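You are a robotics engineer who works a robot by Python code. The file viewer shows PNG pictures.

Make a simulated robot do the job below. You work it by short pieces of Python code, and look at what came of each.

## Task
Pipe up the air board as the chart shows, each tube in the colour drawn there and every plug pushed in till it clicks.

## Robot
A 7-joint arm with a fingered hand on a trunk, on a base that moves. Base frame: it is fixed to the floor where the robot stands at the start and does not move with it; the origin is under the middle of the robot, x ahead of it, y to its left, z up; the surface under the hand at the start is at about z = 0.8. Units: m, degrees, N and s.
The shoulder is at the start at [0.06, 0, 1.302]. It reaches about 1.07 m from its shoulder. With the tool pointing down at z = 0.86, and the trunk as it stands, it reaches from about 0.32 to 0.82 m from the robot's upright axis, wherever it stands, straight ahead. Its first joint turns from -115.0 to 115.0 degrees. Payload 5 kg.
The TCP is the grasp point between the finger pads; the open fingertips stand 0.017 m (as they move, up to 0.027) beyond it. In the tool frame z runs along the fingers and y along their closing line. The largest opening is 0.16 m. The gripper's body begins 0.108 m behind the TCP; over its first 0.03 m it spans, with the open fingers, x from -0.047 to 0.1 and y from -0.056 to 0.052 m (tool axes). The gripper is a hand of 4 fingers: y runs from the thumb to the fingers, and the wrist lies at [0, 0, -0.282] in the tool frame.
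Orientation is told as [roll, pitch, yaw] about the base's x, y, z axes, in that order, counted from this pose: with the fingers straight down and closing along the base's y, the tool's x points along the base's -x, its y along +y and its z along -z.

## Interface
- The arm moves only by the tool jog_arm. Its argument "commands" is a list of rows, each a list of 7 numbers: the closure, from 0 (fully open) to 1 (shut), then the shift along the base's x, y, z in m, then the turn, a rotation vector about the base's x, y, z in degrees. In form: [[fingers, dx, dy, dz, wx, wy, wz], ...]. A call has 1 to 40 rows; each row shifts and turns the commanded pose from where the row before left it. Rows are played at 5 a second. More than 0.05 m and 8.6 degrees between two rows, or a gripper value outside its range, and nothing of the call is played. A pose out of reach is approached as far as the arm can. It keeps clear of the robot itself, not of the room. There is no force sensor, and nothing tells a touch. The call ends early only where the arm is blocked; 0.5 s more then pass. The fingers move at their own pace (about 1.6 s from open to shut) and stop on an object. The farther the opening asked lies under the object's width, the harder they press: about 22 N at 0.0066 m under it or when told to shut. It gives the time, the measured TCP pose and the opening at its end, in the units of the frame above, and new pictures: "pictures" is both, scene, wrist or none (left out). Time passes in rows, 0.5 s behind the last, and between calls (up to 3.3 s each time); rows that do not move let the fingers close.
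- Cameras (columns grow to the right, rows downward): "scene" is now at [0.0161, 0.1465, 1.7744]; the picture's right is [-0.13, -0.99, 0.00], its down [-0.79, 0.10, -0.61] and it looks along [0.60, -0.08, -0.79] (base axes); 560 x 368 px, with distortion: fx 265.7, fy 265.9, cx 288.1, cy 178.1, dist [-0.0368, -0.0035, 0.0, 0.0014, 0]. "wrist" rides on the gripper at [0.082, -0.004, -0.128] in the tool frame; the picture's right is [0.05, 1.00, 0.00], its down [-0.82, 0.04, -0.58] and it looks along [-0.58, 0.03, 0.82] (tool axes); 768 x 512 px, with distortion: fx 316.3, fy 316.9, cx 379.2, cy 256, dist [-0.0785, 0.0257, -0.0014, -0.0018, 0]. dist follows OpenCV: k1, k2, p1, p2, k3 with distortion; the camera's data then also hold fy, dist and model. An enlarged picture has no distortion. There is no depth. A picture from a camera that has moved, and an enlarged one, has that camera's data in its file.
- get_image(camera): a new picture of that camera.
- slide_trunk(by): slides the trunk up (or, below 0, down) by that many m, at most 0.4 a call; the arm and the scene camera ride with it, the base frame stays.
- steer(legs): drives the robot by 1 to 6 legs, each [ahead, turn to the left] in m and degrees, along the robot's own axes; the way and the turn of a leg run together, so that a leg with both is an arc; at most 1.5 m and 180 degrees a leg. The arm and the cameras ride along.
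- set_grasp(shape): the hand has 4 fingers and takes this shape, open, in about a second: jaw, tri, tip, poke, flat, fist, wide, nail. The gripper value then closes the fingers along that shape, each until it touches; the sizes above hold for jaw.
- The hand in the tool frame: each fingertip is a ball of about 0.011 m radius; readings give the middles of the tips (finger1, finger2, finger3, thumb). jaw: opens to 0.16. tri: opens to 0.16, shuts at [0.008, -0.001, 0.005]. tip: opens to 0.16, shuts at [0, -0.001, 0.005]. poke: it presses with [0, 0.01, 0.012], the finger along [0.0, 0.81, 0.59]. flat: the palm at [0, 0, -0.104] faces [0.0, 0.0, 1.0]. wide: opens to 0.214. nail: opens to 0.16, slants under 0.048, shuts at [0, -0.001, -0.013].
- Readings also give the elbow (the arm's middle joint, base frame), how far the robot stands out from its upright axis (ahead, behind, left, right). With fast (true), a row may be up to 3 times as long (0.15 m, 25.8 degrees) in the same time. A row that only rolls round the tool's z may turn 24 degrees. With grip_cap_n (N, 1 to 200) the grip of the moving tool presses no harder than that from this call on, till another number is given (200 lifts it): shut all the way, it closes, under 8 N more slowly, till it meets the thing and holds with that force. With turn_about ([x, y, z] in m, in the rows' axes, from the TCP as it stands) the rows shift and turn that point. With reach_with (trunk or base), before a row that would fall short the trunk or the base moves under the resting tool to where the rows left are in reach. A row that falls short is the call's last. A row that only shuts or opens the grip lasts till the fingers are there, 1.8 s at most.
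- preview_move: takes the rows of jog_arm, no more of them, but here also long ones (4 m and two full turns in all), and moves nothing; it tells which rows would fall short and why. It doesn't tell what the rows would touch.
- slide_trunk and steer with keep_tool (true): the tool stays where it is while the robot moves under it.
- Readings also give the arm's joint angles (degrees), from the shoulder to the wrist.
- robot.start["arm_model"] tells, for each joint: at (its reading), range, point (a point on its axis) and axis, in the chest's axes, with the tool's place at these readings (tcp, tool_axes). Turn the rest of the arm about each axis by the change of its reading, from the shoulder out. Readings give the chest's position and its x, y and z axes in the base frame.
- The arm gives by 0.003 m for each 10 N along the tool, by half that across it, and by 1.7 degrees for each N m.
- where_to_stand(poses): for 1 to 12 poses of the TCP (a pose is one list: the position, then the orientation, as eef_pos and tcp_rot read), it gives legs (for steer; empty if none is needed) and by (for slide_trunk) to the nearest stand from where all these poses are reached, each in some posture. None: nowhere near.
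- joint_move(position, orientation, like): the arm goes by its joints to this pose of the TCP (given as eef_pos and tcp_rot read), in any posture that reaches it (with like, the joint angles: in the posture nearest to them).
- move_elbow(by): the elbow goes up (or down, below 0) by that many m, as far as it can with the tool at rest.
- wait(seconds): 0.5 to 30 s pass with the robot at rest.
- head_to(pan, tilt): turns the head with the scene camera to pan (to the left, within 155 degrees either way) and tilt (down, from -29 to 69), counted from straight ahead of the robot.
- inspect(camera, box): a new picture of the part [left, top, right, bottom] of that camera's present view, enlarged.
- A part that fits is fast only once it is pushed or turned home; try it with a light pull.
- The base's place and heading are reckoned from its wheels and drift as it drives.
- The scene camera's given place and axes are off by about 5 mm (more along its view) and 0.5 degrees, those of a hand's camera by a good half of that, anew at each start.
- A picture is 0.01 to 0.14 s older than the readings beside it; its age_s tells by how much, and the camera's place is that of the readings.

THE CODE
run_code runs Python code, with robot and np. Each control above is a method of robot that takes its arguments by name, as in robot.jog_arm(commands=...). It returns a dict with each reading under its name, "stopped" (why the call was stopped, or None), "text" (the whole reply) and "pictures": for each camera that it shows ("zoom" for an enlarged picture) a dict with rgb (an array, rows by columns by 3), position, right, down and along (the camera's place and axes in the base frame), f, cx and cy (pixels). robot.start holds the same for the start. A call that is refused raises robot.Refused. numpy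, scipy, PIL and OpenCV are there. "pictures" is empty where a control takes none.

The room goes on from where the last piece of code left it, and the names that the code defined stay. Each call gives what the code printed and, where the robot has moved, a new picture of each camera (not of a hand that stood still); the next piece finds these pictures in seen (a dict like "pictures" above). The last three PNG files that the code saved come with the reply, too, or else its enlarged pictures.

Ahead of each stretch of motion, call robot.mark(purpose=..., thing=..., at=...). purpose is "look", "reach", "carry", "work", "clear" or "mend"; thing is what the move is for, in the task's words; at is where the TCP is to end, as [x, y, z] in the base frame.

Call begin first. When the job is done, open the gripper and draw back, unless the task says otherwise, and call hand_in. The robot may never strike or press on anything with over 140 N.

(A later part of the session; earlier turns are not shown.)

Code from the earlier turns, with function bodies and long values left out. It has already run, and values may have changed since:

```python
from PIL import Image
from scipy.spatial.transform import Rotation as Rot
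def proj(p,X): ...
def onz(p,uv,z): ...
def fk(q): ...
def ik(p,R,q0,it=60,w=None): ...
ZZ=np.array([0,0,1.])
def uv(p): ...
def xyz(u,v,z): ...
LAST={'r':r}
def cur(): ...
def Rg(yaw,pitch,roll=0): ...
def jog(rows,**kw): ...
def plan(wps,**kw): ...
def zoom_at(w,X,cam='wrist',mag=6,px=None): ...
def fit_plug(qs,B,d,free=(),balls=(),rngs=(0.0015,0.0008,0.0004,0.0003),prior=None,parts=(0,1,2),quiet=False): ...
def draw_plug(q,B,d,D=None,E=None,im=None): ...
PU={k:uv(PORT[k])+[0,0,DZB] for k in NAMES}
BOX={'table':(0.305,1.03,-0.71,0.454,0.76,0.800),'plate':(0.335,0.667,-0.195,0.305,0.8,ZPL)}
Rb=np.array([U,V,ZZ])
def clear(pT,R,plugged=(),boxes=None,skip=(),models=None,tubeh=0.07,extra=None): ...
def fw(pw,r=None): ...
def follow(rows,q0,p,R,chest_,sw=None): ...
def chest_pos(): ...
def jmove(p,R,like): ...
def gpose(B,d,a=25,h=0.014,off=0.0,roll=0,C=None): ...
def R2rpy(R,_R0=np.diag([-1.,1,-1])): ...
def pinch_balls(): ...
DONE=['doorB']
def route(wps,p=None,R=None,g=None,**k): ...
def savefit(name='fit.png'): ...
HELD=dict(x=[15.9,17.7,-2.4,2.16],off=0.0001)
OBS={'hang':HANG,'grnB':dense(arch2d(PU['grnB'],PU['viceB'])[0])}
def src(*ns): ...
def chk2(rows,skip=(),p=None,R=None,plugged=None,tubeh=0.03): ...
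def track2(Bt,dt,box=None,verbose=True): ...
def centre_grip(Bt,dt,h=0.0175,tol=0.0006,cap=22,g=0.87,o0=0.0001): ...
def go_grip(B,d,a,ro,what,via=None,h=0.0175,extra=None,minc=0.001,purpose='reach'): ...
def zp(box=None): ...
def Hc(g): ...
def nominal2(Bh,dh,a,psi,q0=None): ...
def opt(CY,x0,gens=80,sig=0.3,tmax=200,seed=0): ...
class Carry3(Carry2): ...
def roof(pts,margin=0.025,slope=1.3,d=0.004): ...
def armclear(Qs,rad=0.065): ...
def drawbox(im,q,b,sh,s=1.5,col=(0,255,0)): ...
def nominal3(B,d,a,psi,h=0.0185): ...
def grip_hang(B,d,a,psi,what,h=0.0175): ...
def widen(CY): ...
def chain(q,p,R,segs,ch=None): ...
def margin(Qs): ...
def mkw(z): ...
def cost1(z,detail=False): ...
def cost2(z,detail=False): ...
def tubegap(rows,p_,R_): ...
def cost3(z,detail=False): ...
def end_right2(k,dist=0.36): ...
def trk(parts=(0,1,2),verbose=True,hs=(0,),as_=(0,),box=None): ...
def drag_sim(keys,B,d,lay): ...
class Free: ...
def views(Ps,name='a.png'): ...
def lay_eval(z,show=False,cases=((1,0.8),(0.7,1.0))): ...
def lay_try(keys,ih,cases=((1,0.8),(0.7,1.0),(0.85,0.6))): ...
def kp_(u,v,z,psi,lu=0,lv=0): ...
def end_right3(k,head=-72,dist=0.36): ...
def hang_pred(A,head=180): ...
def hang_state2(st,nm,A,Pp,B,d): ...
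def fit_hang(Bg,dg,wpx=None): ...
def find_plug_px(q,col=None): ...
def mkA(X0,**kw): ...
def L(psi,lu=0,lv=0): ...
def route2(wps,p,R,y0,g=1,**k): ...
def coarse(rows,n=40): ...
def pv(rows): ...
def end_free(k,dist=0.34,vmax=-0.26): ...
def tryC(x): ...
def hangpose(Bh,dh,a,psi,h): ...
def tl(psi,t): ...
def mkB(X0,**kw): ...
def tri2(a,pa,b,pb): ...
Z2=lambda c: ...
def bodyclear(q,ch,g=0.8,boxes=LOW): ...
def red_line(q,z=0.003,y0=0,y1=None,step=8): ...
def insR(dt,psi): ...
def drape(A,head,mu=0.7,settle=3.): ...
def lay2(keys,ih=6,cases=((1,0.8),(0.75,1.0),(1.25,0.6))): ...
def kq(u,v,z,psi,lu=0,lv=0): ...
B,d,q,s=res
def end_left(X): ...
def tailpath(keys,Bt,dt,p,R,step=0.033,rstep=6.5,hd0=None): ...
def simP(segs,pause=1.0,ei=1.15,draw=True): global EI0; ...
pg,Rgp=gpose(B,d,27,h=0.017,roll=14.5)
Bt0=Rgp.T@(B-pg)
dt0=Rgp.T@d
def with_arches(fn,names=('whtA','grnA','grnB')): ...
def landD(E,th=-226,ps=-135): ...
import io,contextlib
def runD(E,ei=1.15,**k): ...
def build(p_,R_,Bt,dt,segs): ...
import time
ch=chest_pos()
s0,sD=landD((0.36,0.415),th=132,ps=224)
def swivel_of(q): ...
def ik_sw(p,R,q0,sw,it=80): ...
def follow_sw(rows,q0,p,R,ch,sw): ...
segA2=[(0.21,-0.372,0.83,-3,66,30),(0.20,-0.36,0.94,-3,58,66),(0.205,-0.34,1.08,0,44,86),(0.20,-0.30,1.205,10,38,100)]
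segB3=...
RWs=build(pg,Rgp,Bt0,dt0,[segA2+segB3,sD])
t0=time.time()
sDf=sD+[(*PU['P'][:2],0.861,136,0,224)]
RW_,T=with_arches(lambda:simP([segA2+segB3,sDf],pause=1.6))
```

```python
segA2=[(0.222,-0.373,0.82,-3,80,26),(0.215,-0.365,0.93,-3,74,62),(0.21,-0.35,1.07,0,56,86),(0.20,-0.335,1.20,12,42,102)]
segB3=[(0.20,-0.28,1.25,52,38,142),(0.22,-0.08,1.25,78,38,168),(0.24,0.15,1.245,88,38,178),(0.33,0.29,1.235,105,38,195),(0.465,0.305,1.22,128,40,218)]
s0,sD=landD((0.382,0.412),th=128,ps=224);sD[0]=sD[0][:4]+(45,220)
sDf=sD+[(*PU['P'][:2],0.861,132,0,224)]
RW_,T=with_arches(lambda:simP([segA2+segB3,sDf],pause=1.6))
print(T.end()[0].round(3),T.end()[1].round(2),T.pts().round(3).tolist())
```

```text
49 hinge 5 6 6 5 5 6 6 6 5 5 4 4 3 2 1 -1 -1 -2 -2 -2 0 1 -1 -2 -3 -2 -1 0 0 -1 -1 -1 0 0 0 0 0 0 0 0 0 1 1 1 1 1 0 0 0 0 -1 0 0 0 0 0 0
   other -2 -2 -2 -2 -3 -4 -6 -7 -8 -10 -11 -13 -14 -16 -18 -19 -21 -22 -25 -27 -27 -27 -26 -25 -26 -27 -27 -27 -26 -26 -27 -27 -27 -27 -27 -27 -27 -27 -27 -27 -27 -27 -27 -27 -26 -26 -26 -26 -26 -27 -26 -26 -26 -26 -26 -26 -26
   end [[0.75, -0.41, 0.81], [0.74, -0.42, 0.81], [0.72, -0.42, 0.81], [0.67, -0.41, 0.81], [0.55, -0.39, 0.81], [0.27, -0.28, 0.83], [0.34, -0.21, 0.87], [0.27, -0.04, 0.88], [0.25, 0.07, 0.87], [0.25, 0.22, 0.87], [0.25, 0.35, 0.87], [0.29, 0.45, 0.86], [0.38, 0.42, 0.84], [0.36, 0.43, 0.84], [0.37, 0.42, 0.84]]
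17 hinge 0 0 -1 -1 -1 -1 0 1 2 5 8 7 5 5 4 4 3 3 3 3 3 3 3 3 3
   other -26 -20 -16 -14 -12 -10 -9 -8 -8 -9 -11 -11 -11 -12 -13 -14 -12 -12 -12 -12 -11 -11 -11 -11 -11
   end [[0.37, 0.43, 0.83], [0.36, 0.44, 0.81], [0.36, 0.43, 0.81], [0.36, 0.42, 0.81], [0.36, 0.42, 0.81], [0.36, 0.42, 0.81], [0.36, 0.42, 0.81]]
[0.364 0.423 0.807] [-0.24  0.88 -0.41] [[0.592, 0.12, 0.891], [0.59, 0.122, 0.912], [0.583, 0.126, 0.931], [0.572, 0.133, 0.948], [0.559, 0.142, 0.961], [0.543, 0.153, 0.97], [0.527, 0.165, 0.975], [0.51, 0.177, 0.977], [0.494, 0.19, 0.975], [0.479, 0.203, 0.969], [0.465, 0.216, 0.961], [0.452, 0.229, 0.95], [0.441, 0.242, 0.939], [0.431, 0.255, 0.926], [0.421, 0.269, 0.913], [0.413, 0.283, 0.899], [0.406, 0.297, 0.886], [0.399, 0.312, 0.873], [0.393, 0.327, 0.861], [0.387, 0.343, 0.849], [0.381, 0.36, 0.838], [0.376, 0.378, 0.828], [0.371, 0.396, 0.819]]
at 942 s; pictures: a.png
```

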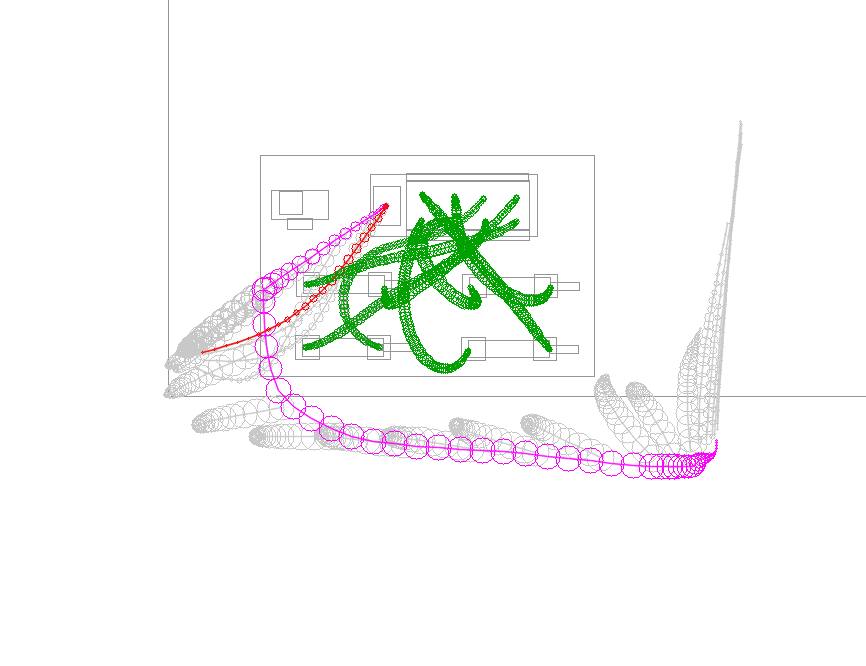

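```python
def tryD(E,th,ps0,ei=1.15,bow=0.0,draw=False,tl0=40):
    hd_=np.array([np.cos(np.radians(th)),np.sin(np.radians(th))]);P0=np.array(E)-0.135*hd_;Pp=PU['P'][:2];nb=np.array([hd_[1],-hd_[0]]);f=lambda t:P0+(Pp-P0)*t+bow*nb*np.sin(np.pi*t)
    sB=segB3[:4]+[(*P0,1.22,th,tl0,th+90)]
    sD_=[(*f(0.15),1.145,th,45,ps0),(*f(0.55),1.04,th,44,(ps0+224)/2),(*f(0.87),0.945,th,24,224),(*f(0.98),0.902,th,8,224),(*Pp,0.884,th,0,224)]
    buf=io.StringIO()
    with contextlib.redirect_stdout(buf): RW_,T=with_arches(lambda:simP([segA2+sB,sD_+[(*Pp,0.861,th,0,224)]],ei=ei,draw=draw,pause=1.6))
    Ls=buf.getvalue().split('\n');print(E,th,ps0,ei,bow);print(Ls[-4]);print(Ls[-3]);print(Ls[-2]);P_=T.pts();print('   ',T.end()[0].round(3),'at v=.245:',P_[np.argmin(abs(P_[:,1]-0.245))].round(3));return sB,sD_
_=tryD((0.42,0.405),118,210)
_=tryD((0.40,0.41),114,206,bow=0.015)
```

```text
(0.42, 0.405) 118 210 1.15 0.0
16 hinge 0 0 0 -1 -1 -1 -1 -2 -3 -4 -7 -11 -12 -10 -10 -10 -10 -10 -10 -10 -10 -10 -10 -10
   other -26 -20 -16 -13 -11 -10 -8 -7 -7 -6 -6 -7 -8 -8 -8 -7 -7 -7 -7 -7 -7 -7 -7 -7
   end [[0.41, 0.43, 0.83], [0.41, 0.43, 0.81], [0.41, 0.43, 0.81], [0.42, 0.43, 0.81], [0.42, 0.43, 0.81], [0.42, 0.43, 0.81]]
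    [0.424 0.428 0.806] at v=.245: [0.602 0.243 0.964]
(0.4, 0.41) 114 206 1.15 0.015
17 hinge 0 0 0 -1 -1 -2 -3 -5 -8 -11 -10 -10 -10 -10 -9 -9 -8 -9 -9 -9 -9 -9 -9 -9 -9
   other -26 -20 -16 -14 -12 -11 -9 -8 -8 -8 -8 -8 -8 -9 -10 -9 -8 -8 -8 -8 -8 -8 -8 -8 -8
   end [[0.39, 0.44, 0.83], [0.39, 0.44, 0.81], [0.4, 0.44, 0.81], [0.4, 0.44, 0.81], [0.4, 0.44, 0.81], [0.4, 0.44, 0.81], [0.4, 0.44, 0.81]]
    [0.404 0.436 0.806] at v=.245: [0.585 0.243 0.964]
at 942 s; pictures: none, as the robot has not moved
```

```python
p,R=cur();ch=chest_pos();q_now=np.array(LAST['r']['joint angles'])
p1=p+np.array([0,0,0.13]);q1,ok=ik_sw(p1-ch,R,q_now,0);print(q1.round(0),ok)
p2=pg+Rb.T@np.array([-0.015,0,0.125]);q2,ok=ik_sw(p2-ch,Rgp,(-8,89,-53,84,32,76,164),62);print(q2.round(0),ok,uv(p2))
for t in np.linspace(0,1,11):
    q=q1+(q2-q1)*t;pp,RR,ps,_=fk(q);P_=uv(pp+ch)
    print(round(t,1),P_.round(3),'elbow',uv(ps[3]+ch).round(2),[round(float(x),3) if not isinstance(x,str) else x for x in clear(P_,RR,DONE,models=[Hc(0.3)])])
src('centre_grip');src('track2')
```

```text
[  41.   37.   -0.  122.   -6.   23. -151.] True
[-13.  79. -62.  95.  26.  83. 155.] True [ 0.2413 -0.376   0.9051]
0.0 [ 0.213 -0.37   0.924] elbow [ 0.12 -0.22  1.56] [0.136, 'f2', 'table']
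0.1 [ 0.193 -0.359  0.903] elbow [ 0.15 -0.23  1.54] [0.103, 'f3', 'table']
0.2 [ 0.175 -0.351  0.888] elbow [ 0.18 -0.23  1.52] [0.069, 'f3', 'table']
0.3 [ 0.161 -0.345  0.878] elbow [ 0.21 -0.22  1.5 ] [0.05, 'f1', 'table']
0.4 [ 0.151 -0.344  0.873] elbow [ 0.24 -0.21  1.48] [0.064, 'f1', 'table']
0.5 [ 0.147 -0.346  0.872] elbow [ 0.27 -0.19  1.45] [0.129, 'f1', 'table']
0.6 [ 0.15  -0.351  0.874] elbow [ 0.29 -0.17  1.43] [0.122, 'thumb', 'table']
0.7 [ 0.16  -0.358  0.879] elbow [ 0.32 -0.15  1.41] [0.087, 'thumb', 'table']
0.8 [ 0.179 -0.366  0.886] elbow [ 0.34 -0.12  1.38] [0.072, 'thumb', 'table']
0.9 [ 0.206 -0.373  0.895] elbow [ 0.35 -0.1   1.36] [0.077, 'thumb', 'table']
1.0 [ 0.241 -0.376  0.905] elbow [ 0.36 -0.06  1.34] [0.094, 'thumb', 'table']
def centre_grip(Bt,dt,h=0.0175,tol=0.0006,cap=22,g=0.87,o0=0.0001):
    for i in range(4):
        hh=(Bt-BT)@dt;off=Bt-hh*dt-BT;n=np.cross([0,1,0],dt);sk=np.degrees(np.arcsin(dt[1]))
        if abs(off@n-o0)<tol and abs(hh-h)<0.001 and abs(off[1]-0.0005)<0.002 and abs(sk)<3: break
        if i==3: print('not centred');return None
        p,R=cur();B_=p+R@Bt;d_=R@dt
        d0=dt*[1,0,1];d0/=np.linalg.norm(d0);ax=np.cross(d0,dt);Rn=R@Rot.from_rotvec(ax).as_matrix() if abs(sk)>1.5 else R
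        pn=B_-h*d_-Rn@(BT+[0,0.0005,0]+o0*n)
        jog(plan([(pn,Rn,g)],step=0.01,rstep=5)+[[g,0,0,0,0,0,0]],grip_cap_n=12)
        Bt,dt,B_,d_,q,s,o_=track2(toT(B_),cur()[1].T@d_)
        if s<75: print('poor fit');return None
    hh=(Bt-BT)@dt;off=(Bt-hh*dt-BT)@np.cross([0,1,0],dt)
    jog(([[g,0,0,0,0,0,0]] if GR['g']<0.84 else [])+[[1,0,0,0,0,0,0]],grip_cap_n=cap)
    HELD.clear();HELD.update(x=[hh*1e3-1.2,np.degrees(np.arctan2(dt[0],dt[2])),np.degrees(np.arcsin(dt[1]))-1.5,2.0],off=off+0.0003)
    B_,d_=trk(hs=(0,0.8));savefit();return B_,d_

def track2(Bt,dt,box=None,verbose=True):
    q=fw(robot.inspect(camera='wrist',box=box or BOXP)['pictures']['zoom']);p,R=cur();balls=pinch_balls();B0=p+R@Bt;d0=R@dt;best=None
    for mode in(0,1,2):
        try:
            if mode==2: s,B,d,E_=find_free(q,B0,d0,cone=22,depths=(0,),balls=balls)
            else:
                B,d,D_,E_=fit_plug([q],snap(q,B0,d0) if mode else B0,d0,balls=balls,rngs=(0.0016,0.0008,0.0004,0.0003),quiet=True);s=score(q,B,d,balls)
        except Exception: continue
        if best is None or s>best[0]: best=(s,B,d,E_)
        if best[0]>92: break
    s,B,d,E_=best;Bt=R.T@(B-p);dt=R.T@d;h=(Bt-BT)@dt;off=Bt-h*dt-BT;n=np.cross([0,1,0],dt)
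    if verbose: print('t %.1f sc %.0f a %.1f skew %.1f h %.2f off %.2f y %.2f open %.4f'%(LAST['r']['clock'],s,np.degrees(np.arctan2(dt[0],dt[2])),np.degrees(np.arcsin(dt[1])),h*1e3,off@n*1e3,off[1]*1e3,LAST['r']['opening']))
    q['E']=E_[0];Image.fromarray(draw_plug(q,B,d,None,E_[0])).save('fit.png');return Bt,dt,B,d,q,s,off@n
at 942 s; pictures: none, as the robot has not moved
```

```python
robot.mark(purpose='reach',thing='red tube plug (first end)',at=list(map(float,pg)))
p1=p+np.array([0,0,0.14])
r=jog(plan([(p1,R,0.3)],step=0.04,rstep=7))
r=jmove(p2,Rgp,q2)
print(r['joint angles'],swivel_of(r['joint angles']),uv(cur()[0]))
```

```text
t 943.9 stop None uvz [ 0.2123 -0.3727  0.9352] rot [-0.2, 0.0, 14.0] open 0.1135 q [40.5, 35.7, -0.7, 122.5, -5.1, 25.1, -152.6] chest [-0.0754, 0.0013, 1.2763]
t 952.5 stop None uvz [ 0.2425 -0.3759  0.9053] rot [13.0, 25.8, 30.4] open 0.1112 q [-13.2, 78.7, -62.5, 95.6, 26.0, 83.4, 153.9] chest [-0.0748, 0.001, 1.2738]
[-13.2, 78.7, -62.5, 95.6, 26.0, 83.4, 153.9] 62.74942756424714 [ 0.2425 -0.3759  0.9053]
at 952 s; pictures: scene, wrist
```

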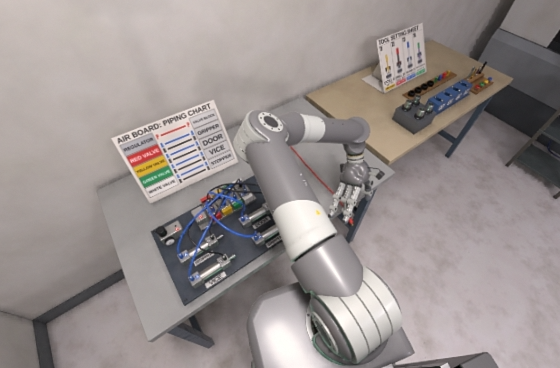

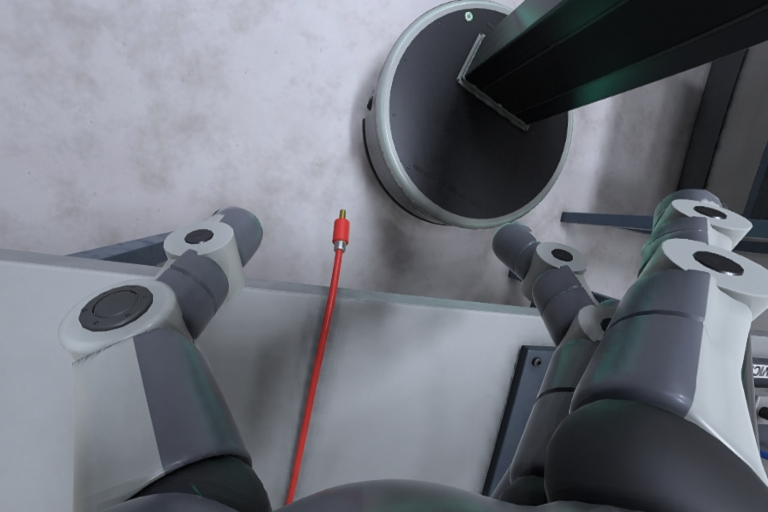

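```python
segB3=[(0.20,-0.28,1.25,52,38,142),(0.22,-0.08,1.25,78,38,168),(0.24,0.15,1.245,88,38,178),(0.33,0.29,1.235,108,38,198),(0.452,0.315,1.22,133,40,223)]
s0,sD=landD((0.36,0.415),th=133,ps=224)
sD=[sD[0][:3]+(133,45,225),sD[1][:3]+(136,42,232),sD[2][:3]+(140,24,233),sD[3][:3]+(138,8,227),sD[4]]
p,R=cur();rows0=route([(pg,Rgp,0.86)],step=0.022,rstep=6.5)
RWs=build(pg,Rgp,Bt0,dt0,[segA2+segB3,sD+[(*PU['P'][:2],0.861,136,0,224)]])
pv(rows0);pv(rows0+RWs[0][:25]);pv(rows0+RWs[0]);pv(rows0+RWs[0]+RWs[1])
print(robot.preview_move(commands=coarse(rows0+RWs[0]+RWs[1]))['text'])
```

```text
7 every row is in reach
32 every row is in reach
56 every row is in reach
73 every row is in reach
every row is in reach
fingertips at the last pose, as now bent (base frame): [[0.652, 0.271, 0.882], [0.585, 0.266, 0.876], [0.627, 0.224, 0.909], [0.466, 0.33, 0.877]]
at 952 s; pictures: scene, wrist
```

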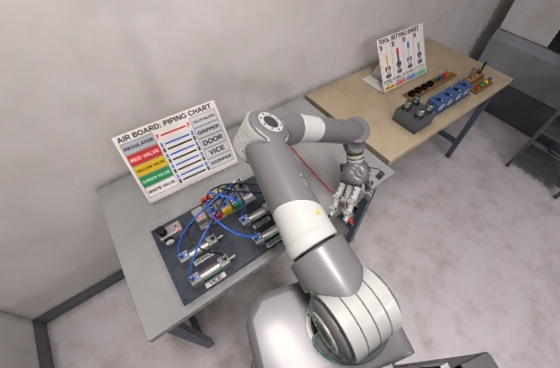

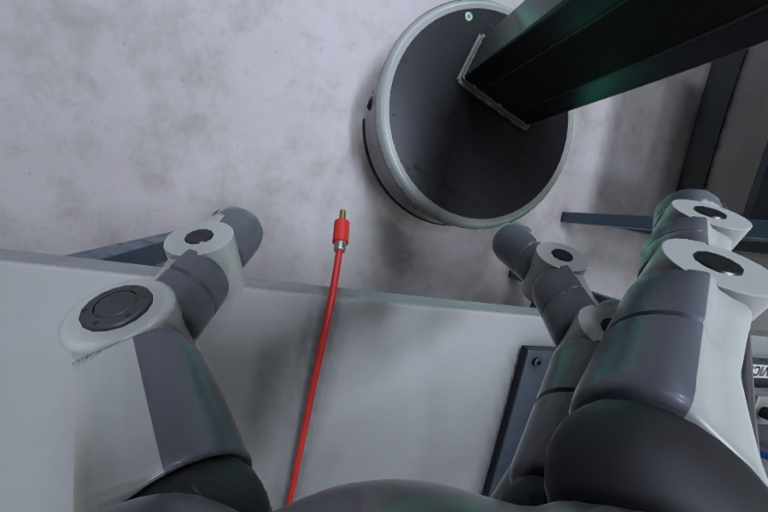

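```python
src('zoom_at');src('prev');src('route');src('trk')
q=zoom_at(B) if False else None
w=fw(seen['wrist']);print(proj(w,B),proj(w,B+0.012*d))
z=fw(robot.inspect(camera='wrist',box=[280,170,408,290])['pictures']['zoom'])
Bn,dn,D_,E_=fit_plug([z],B,d,balls=pinch_balls(),rngs=(0.002,0.001,0.0005),quiet=True)
print(uv(B),uv(Bn),Rb@d,Rb@dn)
Image.fromarray(draw_plug(z,B,d,None,None)).save('fit.png')
```

```text
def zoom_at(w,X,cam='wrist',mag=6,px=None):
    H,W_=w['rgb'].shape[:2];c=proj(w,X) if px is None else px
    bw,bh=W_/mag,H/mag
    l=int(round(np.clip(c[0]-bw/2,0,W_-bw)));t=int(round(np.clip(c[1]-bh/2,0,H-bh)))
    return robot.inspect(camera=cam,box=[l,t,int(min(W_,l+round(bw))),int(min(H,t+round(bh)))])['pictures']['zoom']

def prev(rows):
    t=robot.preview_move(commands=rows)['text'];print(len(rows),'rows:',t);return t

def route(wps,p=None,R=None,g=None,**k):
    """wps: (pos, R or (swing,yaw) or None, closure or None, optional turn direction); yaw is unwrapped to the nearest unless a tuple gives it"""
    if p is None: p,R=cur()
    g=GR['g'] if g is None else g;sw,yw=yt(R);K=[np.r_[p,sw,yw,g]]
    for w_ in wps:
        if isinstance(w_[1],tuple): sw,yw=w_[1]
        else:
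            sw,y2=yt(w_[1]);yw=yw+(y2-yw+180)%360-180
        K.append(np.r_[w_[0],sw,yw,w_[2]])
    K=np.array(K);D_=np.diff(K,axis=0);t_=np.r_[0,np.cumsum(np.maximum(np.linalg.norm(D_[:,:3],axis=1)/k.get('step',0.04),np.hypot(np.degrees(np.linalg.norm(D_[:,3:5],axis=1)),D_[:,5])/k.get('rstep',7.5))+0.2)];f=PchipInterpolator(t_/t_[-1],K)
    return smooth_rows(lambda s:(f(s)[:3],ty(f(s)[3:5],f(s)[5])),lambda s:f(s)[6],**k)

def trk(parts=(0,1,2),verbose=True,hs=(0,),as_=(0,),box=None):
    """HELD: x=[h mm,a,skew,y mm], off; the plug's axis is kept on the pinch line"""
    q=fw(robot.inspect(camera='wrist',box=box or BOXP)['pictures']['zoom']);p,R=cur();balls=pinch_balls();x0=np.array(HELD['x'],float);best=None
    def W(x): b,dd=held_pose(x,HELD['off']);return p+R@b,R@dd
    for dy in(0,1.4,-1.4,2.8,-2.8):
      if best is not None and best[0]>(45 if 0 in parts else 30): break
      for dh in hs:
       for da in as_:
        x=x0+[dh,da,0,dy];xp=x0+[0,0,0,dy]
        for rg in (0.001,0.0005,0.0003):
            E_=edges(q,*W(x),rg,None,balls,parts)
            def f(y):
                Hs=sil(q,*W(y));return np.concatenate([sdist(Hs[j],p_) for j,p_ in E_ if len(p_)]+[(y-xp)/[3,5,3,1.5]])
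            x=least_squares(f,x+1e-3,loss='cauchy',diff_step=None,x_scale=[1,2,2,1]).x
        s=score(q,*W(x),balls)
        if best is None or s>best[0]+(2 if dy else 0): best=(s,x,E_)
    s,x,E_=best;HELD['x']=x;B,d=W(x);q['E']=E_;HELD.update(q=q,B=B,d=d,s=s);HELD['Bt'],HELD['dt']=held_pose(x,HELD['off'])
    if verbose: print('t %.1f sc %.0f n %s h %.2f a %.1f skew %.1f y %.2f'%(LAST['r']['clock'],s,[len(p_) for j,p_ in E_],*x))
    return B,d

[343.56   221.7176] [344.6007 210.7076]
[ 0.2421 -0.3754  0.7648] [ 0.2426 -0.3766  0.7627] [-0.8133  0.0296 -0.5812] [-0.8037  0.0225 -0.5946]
at 952 s; pictures: fit.png
```

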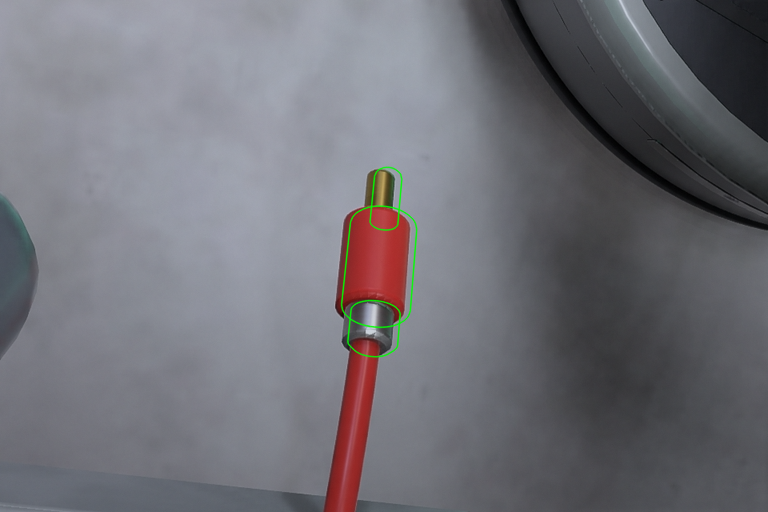

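```python
B=B+Rb.T@np.array([0.0002,-0.0006,-0.0005])
via=lambda pg_,R_:[(pg_+Rb.T@np.array([-0.008,0,0.035]),R_,0.74)]
pg,Rgp=gpose(B,d,27,h=0.017,roll=14.5)
rows=route(via(pg,Rgp)+[(pg,Rgp,0.86)],step=0.022,rstep=6.5);c=chk2(rows)
if c>0.002:
    out=go_grip(B,d,27,14.5,'red tube plug (first end)',via=via,h=0.017)
    print(out,LAST['r']['opening'],LAST['r']['joint angles'])
```

```text
rigid 85 71 58 46 32 13 6 ('thumb', 'table')
8 rows: every row is in reach
fingertips at the last pose, as now bent (base frame): [[0.293, -0.182, 0.831], [0.329, -0.22, 0.788], [0.34, -0.155, 0.805], [0.385, -0.34, 0.762]]
94 77 61 45 29 12 5 5 ('thumb', 'table')
t 954.5 stop None uvz [ 0.255  -0.3758  0.7772] rot [13.2, 25.9, 30.1] open 0.0281 q [-9.6, 91.7, -56.7, 84.3, 34.9, 79.5, 160.6] chest [-0.0748, 0.0008, 1.2738]
t 954.5 sc 129 a 25.4 skew -0.8 h 15.90 off 2.08 y -0.14 open 0.0281
t 955.4 stop None uvz [ 0.2556 -0.3774  0.7817] rot [13.2, 25.9, 30.1] open 0.0197 q [-9.5, 91.4, -56.8, 84.3, 34.7, 79.7, 160.4] chest [-0.0748, 0.0008, 1.2738]
t 955.4 sc 117 a 27.5 skew -1.7 h 18.29 off -0.04 y -0.41 open 0.0197
t 956.4 stop None uvz [ 0.2545 -0.3778  0.7814] rot [12.0, 26.1, 31.1] open 0.021 q [-10.7, 91.4, -57.0, 85.9, 36.0, 77.4, 160.1] chest [-0.0748, 0.0008, 1.2738]
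t 956.4 sc 129 a 26.8 skew 0.9 h 16.93 off -1.09 y 1.19 open 0.0210
t 956.8 stop None uvz [ 0.2556 -0.3783  0.7804] rot [11.7, 26.1, 30.9] open 0.021 q [-10.7, 91.5, -57.0, 85.6, 36.0, 77.5, 160.3] chest [-0.0747, 0.0009, 1.2738]
t 956.8 sc 132 a 26.7 skew 1.5 h 16.91 off 0.72 y 1.58 open 0.0210
not centred
None 0.021 [-10.7, 91.5, -57.0, 85.6, 36.0, 77.5, 160.3]
at 957 s; pictures: scene, wrist, fit.png
```

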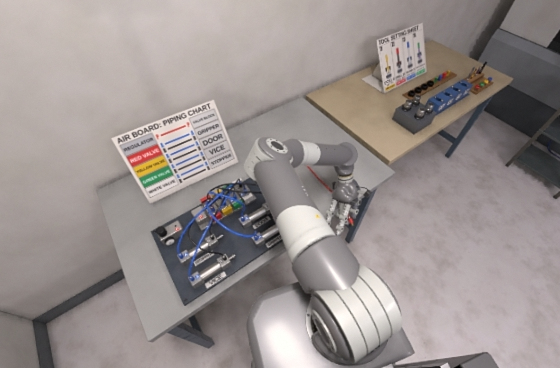

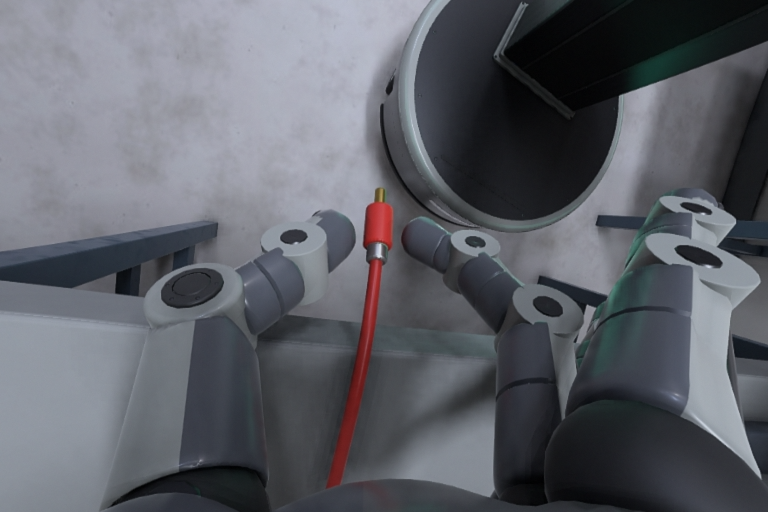

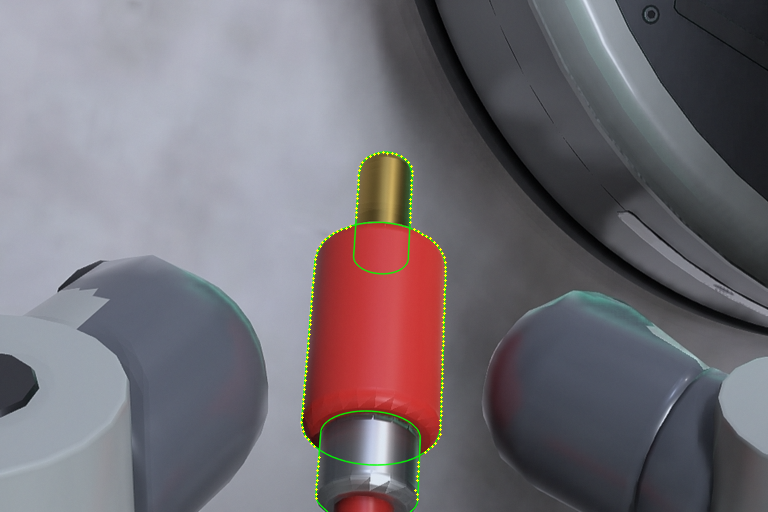

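```python
p,R=cur()
Bt=R.T@(B-p);dt=R.T@d
for i in range(3):
    Bt,dt,B_,d_,q,s,o_=track2(Bt,dt);print(uv(B_),Rb@d_)
print(uv(cur()[0]),LAST['r']['eef_pos'])
```

```text
t 956.8 sc 132 a 26.7 skew 1.5 h 16.92 off 0.71 y 1.58 open 0.0210
[ 0.2408 -0.3766  0.766 ] [-0.8121  0.0254 -0.5829]
t 956.8 sc 131 a 26.7 skew 1.5 h 16.91 off 0.73 y 1.58 open 0.0210
[ 0.2408 -0.3766  0.766 ] [-0.8119  0.0255 -0.5833]
t 956.8 sc 131 a 26.7 skew 1.5 h 16.90 off 0.74 y 1.58 open 0.0210
[ 0.2408 -0.3766  0.766 ] [-0.8117  0.0255 -0.5836]
[ 0.2556 -0.3783  0.7804] [0.36, -0.2808, 0.7804]
at 957 s; pictures: fit.png
```

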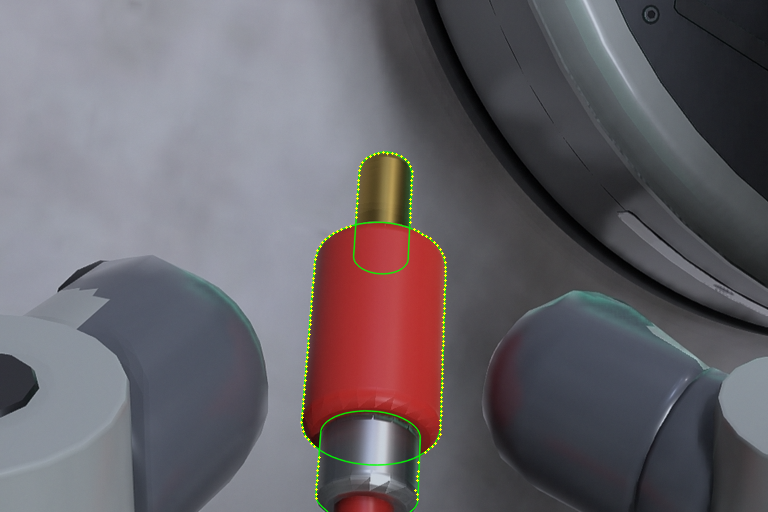

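```python
out=centre_grip(Bt,dt,h=0.017,tol=0.00055)
print(out,LAST['r']['opening'])
```

```text
t 957.3 stop None uvz [ 0.2549 -0.377   0.78  ] rot [11.7, 26.1, 30.9] open 0.021 q [-10.8, 91.5, -56.9, 85.8, 36.1, 77.3, 160.2] chest [-0.0749, 0.0008, 1.2738]
t 957.3 sc 130 a 26.7 skew 1.5 h 16.03 off 0.41 y 0.94 open 0.0210
t 958.6 stop None uvz [ 0.2548 -0.3771  0.7799] rot [11.7, 26.1, 30.9] open 0.0089 q [-10.8, 91.5, -56.9, 85.8, 36.1, 77.3, 160.2] chest [-0.0748, 0.0008, 1.2738]
t 958.6 sc 73 n [37, 40, 12] h 15.41 a 26.9 skew -1.6 y 2.59
(array([ 0.3454, -0.2823,  0.7664]), array([-0.7586, -0.2754, -0.5905])) 0.0089
at 959 s; pictures: scene, wrist, fit.png
```

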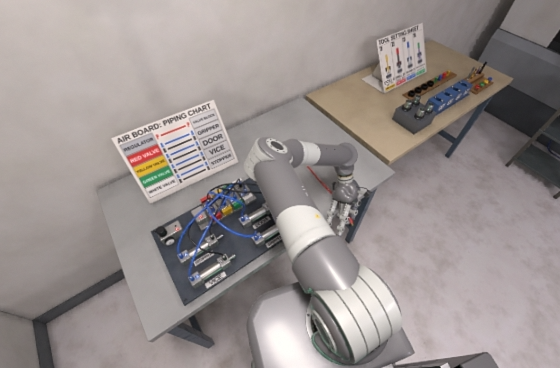

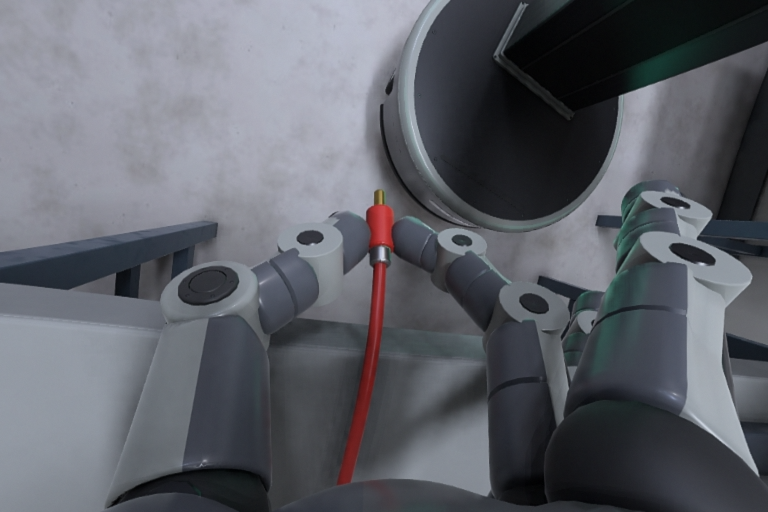

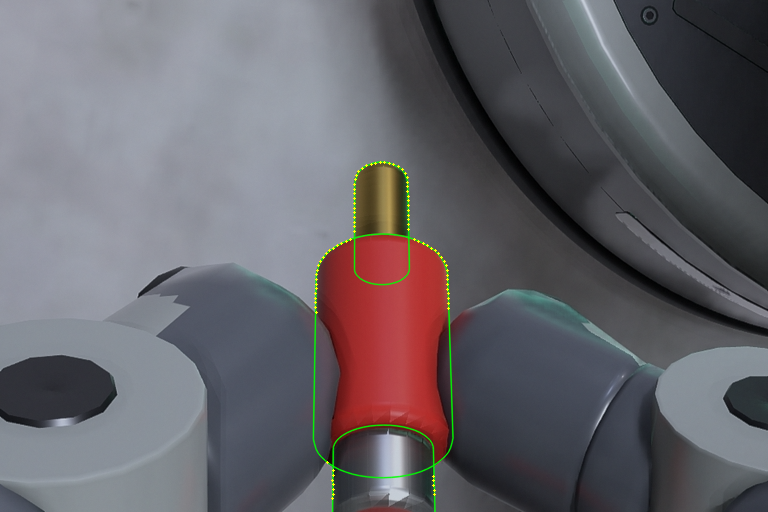

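```python
print(LAST['r']['fingertips'],HELD['x'],HELD['Bt'],HELD['dt'])
pg,Rgp=cur();Bt0,dt0=HELD['Bt'].copy(),HELD['dt'].copy();B,d=HELD['B'],HELD['d']
RW_,T=with_arches(lambda:simP([segA2+segB3,sD+[(*PU['P'][:2],0.861,136,0,224)]],pause=1.6))
print(T.end()[0].round(3));print(sD)
chk2(RW_[0][:12],plugged=DONE)
```

```text
[[0.0299, 0.113, -0.0048], [-0.0001, 0.0149, 0.0058], [-0.0301, 0.1142, -0.0059], [-0.0004, -0.016, 0.0033]] [15.4064 26.8713 -1.6153  2.5928] [0.0056 0.0012 0.0184] [ 0.4518 -0.0282  0.8917]
49 hinge 7 7 6 5 5 6 6 6 6 5 5 4 3 2 1 0 -1 -2 -2 -2 0 1 0 -2 -3 -2 -1 0 0 -1 -1 -1 0 0 0 0 0 0 0 0 0 1 1 1 1 0 0 0 0 0 0 0 0 0 0 0 0
   other -3 -3 -3 -3 -3 -4 -5 -7 -8 -9 -11 -13 -14 -16 -18 -19 -20 -22 -24 -27 -27 -27 -26 -25 -26 -27 -27 -27 -27 -26 -27 -27 -27 -27 -27 -27 -27 -27 -27 -27 -27 -27 -27 -27 -26 -26 -26 -26 -26 -27 -26 -26 -26 -26 -26 -26 -26
   end [[0.75, -0.41, 0.81], [0.74, -0.42, 0.81], [0.72, -0.42, 0.81], [0.68, -0.41, 0.81], [0.56, -0.39, 0.81], [0.27, -0.29, 0.83], [0.35, -0.21, 0.88], [0.27, -0.05, 0.87], [0.25, 0.07, 0.87], [0.25, 0.21, 0.87], [0.24, 0.35, 0.87], [0.28, 0.44, 0.86], [0.35, 0.42, 0.84], [0.34, 0.43, 0.84], [0.35, 0.42, 0.84]]
17 hinge 0 0 -1 -1 -1 -1 0 1 3 6 6 4 4 4 3 2 3 3 3 3 2 2 2 2 2
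   other -26 -20 -16 -14 -12 -11 -10 -9 -10 -12 -12 -12 -13 -13 -14 -13 -14 -13 -13 -13 -13 -13 -11 -11 -11
   end [[0.34, 0.43, 0.83], [0.34, 0.44, 0.81], [0.33, 0.43, 0.81], [0.34, 0.42, 0.81], [0.34, 0.42, 0.81], [0.34, 0.42, 0.81], [0.34, 0.42, 0.81]]
[0.341 0.422 0.806]
[(np.float64(0.47304142624030576), np.float64(0.28686711285657646), 1.145, 133, 45, 225), (np.float64(0.5289658199252885), np.float64(0.20846674639034846), 1.04, 136, 42, 232), (np.float64(0.5737053348732745), np.float64(0.14574645321736607), 0.945, 140, 24, 233), (np.float64(0.5890845431366447), np.float64(0.12418635243915338), 0.902, 138, 8, 227), (np.float64(0.5918807628208939), np.float64(0.12026633411584199), 0.884, 137, 0, 224)]
 rigid 7 5 5 7 11 23 33 44 57 72 91 118 ('thumb', 'table')
at 959 s; pictures: a.png
```

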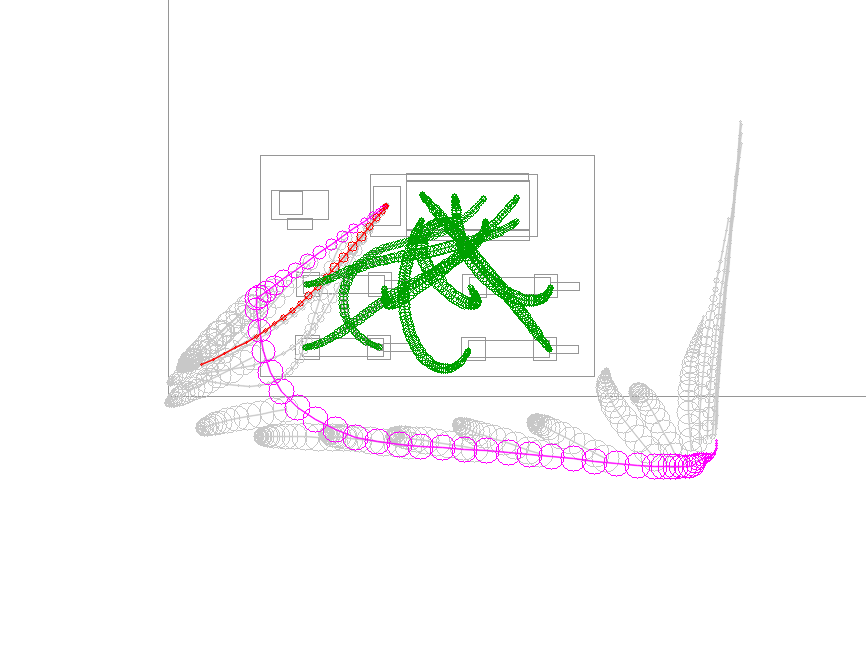

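```python
robot.mark(purpose='carry',thing='red tube to valve block port P',at=list(map(float,xyz(*PU['P'][:2],0.90))))
rows=RW_[0][:17]
if pv(rows):
    r=jog(rows)
    trk(hs=(0,));savefit()
```

```text
17 every row is in reach
t 962.5 stop None uvz [ 0.2217 -0.3467  1.1226] rot [55.5, -14.9, 87.6] open 0.0089 q [4.6, 56.2, -39.3, 80.9, -42.2, 130.2, 80.9] chest [-0.075, 0.0003, 1.278]
t 962.5 sc 54 n [38, 41, 12] h 15.22 a 27.7 skew -1.6 y 2.56
at 963 s; pictures: scene, wrist, fit.png
```

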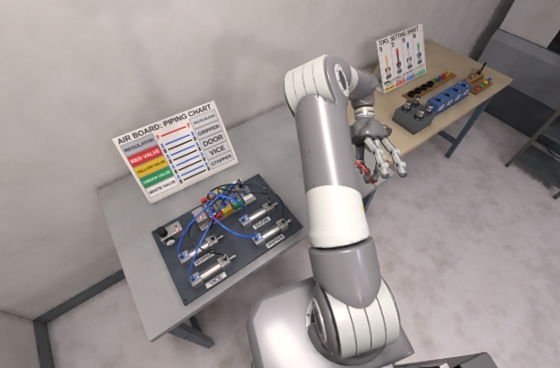

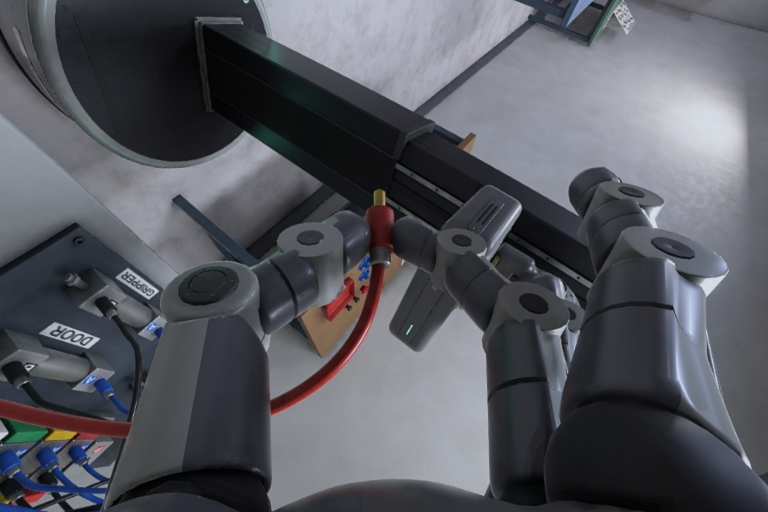

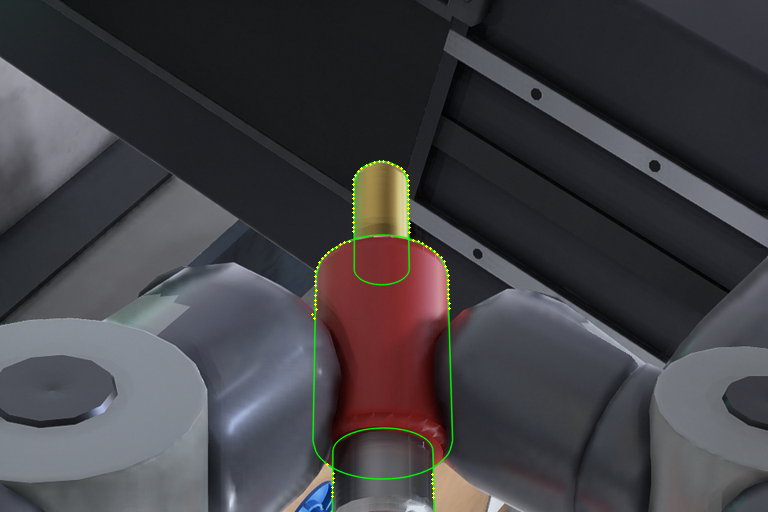

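```python
p,R=cur();rows=tailpath(segA2[3:]+segB3,HELD['Bt'],HELD['dt'],p,R,step=0.03,rstep=6)
print(len(rows))
if len(rows)<=40 and pv(rows):
    r=jog(rows)
    trk(hs=(0,));savefit()
```

```text
36
36 every row is in reach
t 974.5 stop None uvz [0.4465 0.3265 1.2331] rot [45.6, -20.3, -138.7] open 0.0001 q [-67.3, 46.9, 1.5, 62.5, -85.7, 136.6, 58.0] chest [-0.0767, 0.0016, 1.2764]
t 974.5 sc 0 n [0, 0, 0] h 15.22 a 27.7 skew -1.6 y 2.56
at 975 s; pictures: scene, wrist, fit.png
```

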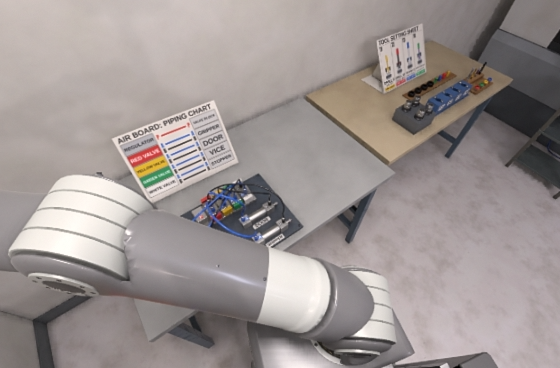

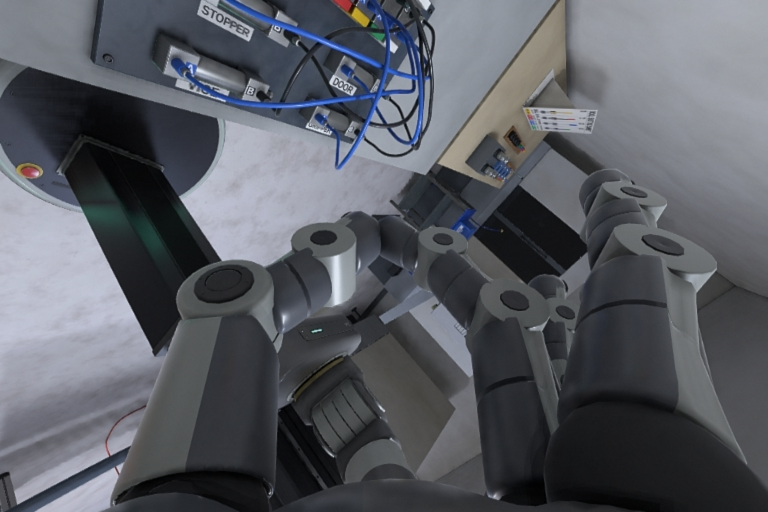

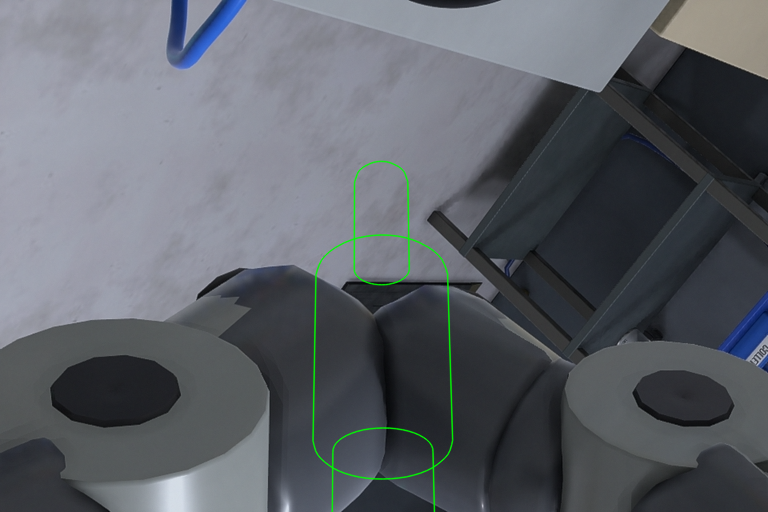

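```python
w=fw(seen['wrist'])
z=robot.inspect(camera='wrist',box=[0,370,214,512])['pictures']['zoom']
Image.fromarray(z['rgb']).save('a.png')
for px in [(147,405),(120,420),(107,442),(117,470)]: print(px,uv(onz(w,px,0.005)).round(3))
print(LAST['r']['text'])
```

```text
(147, 405) [-2.765 -0.581  0.005]
(120, 420) [-2.833 -0.386  0.005]
(107, 442) [-3.202 -0.336  0.005]
(117, 470) [-4.189 -0.531  0.005]
clock: 974.5
eef_pos: [0.3238, 0.4485, 1.2331]
tcp_rot: [45.6, -20.3, -138.7]
opening: 0.0001
shape: tip
fingertips: [[0.0297, 0.0997, 0.0026], [-0.0001, 0.0077, 0.006], [-0.0297, 0.0942, 0.005], [-0.0005, -0.01, 0.0039]]
joint angles: [-67.3, 46.9, 1.5, 62.5, -85.7, 136.6, 58.0]
elbow: [0.1023, 0.2867, 1.5108]
joints allow a turn about the tool's z of: [110.0, -230.0]
trunk travel left (down, up): [-0.885, 0.105]
robot x, y, heading: [-0.0756, 0.0037, 0.0]
stands out: [0.505, 0.302, 0.705, 0.345]
chest position: [-0.0767, 0.0016, 1.2764]
chest axes: [[1.0, 0.0012, -0.0001], [-0.0012, 1.0, -0.0003], [0.0001, 0.0003, 1.0]]
head pan, tilt: [-18.0, 51.9]
at 975 s; pictures: a.png
```

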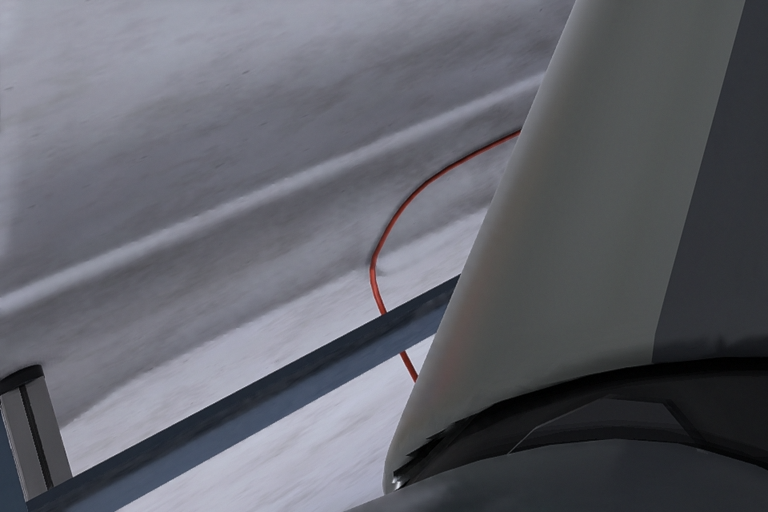

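```python
z=robot.inspect(camera='scene',box=[70,262,230,368])['pictures']['zoom'];Image.fromarray(z['rgb']).save('a.png')
z=robot.inspect(camera='wrist',box=[0,0,384,256])['pictures']['zoom'];Image.fromarray(z['rgb']).save('b.png')
z=robot.inspect(camera='scene',box=[230,130,440,270])['pictures']['zoom'];Image.fromarray(z['rgb']).save('c.png')
```

```text
at 975 s; pictures: a.png, b.png, c.png
```

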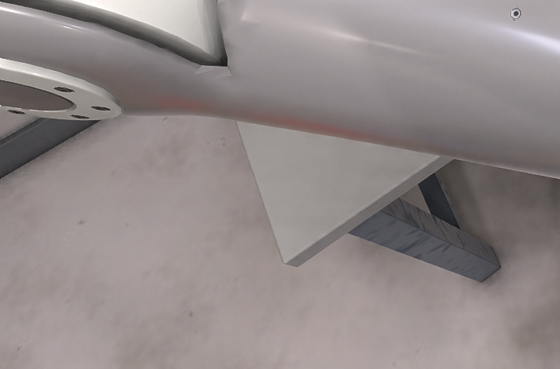

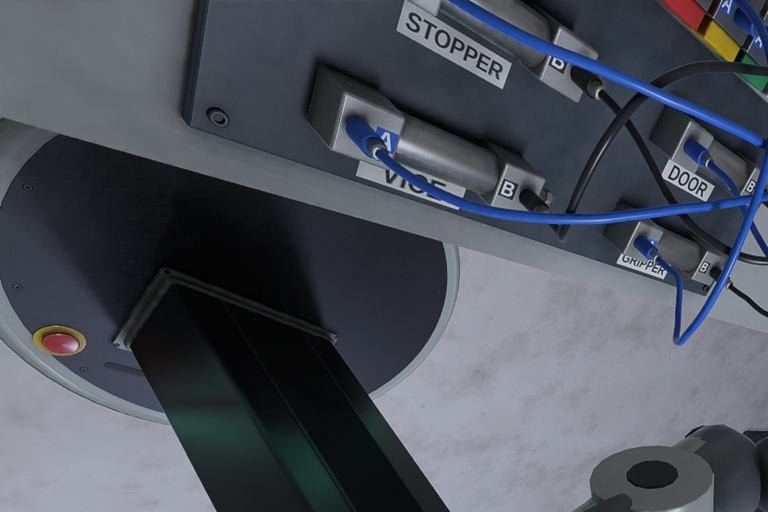

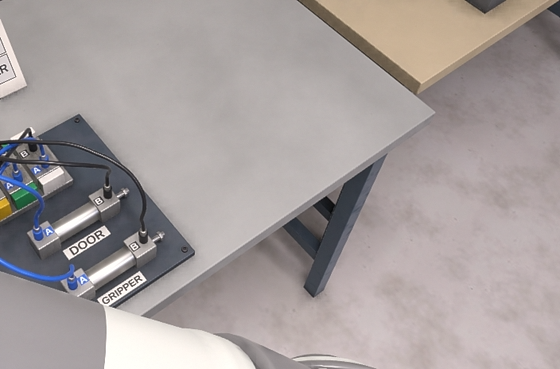

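```python
robot.mark(purpose='mend',thing='dropped red tube',at=list(map(float,cur()[0])))
r=robot.head_to(pan=-25,tilt=69);LAST['r']=r
```

```text
at 976 s; pictures: scene, wrist
```

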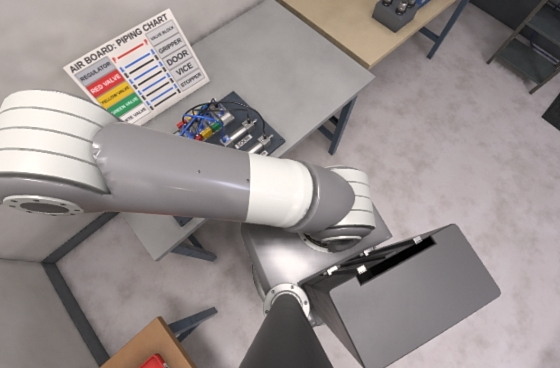

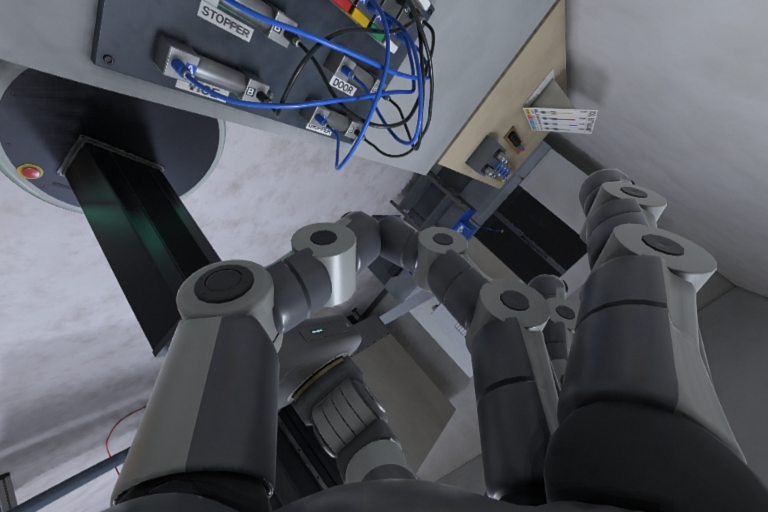

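```python
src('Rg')
pt=xyz(0.19,0.37,1.10);Rt=Rg(-72,0)
rows=route([(pt,Rt,0.0)],step=0.04,rstep=7.5)
chk2(rows)
if pv(rows):
    robot.mark(purpose='mend',thing='dropped red tube',at=list(map(float,pt)));r=jog(rows)
```

```text
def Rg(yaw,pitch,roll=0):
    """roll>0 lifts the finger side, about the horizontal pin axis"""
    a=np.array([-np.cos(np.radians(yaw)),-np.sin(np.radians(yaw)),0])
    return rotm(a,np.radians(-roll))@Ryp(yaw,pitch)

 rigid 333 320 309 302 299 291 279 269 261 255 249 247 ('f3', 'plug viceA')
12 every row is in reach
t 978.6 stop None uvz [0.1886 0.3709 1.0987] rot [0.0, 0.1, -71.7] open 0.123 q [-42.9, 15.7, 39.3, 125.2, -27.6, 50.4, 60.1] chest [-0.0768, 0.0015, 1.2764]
at 979 s; pictures: scene, wrist
```

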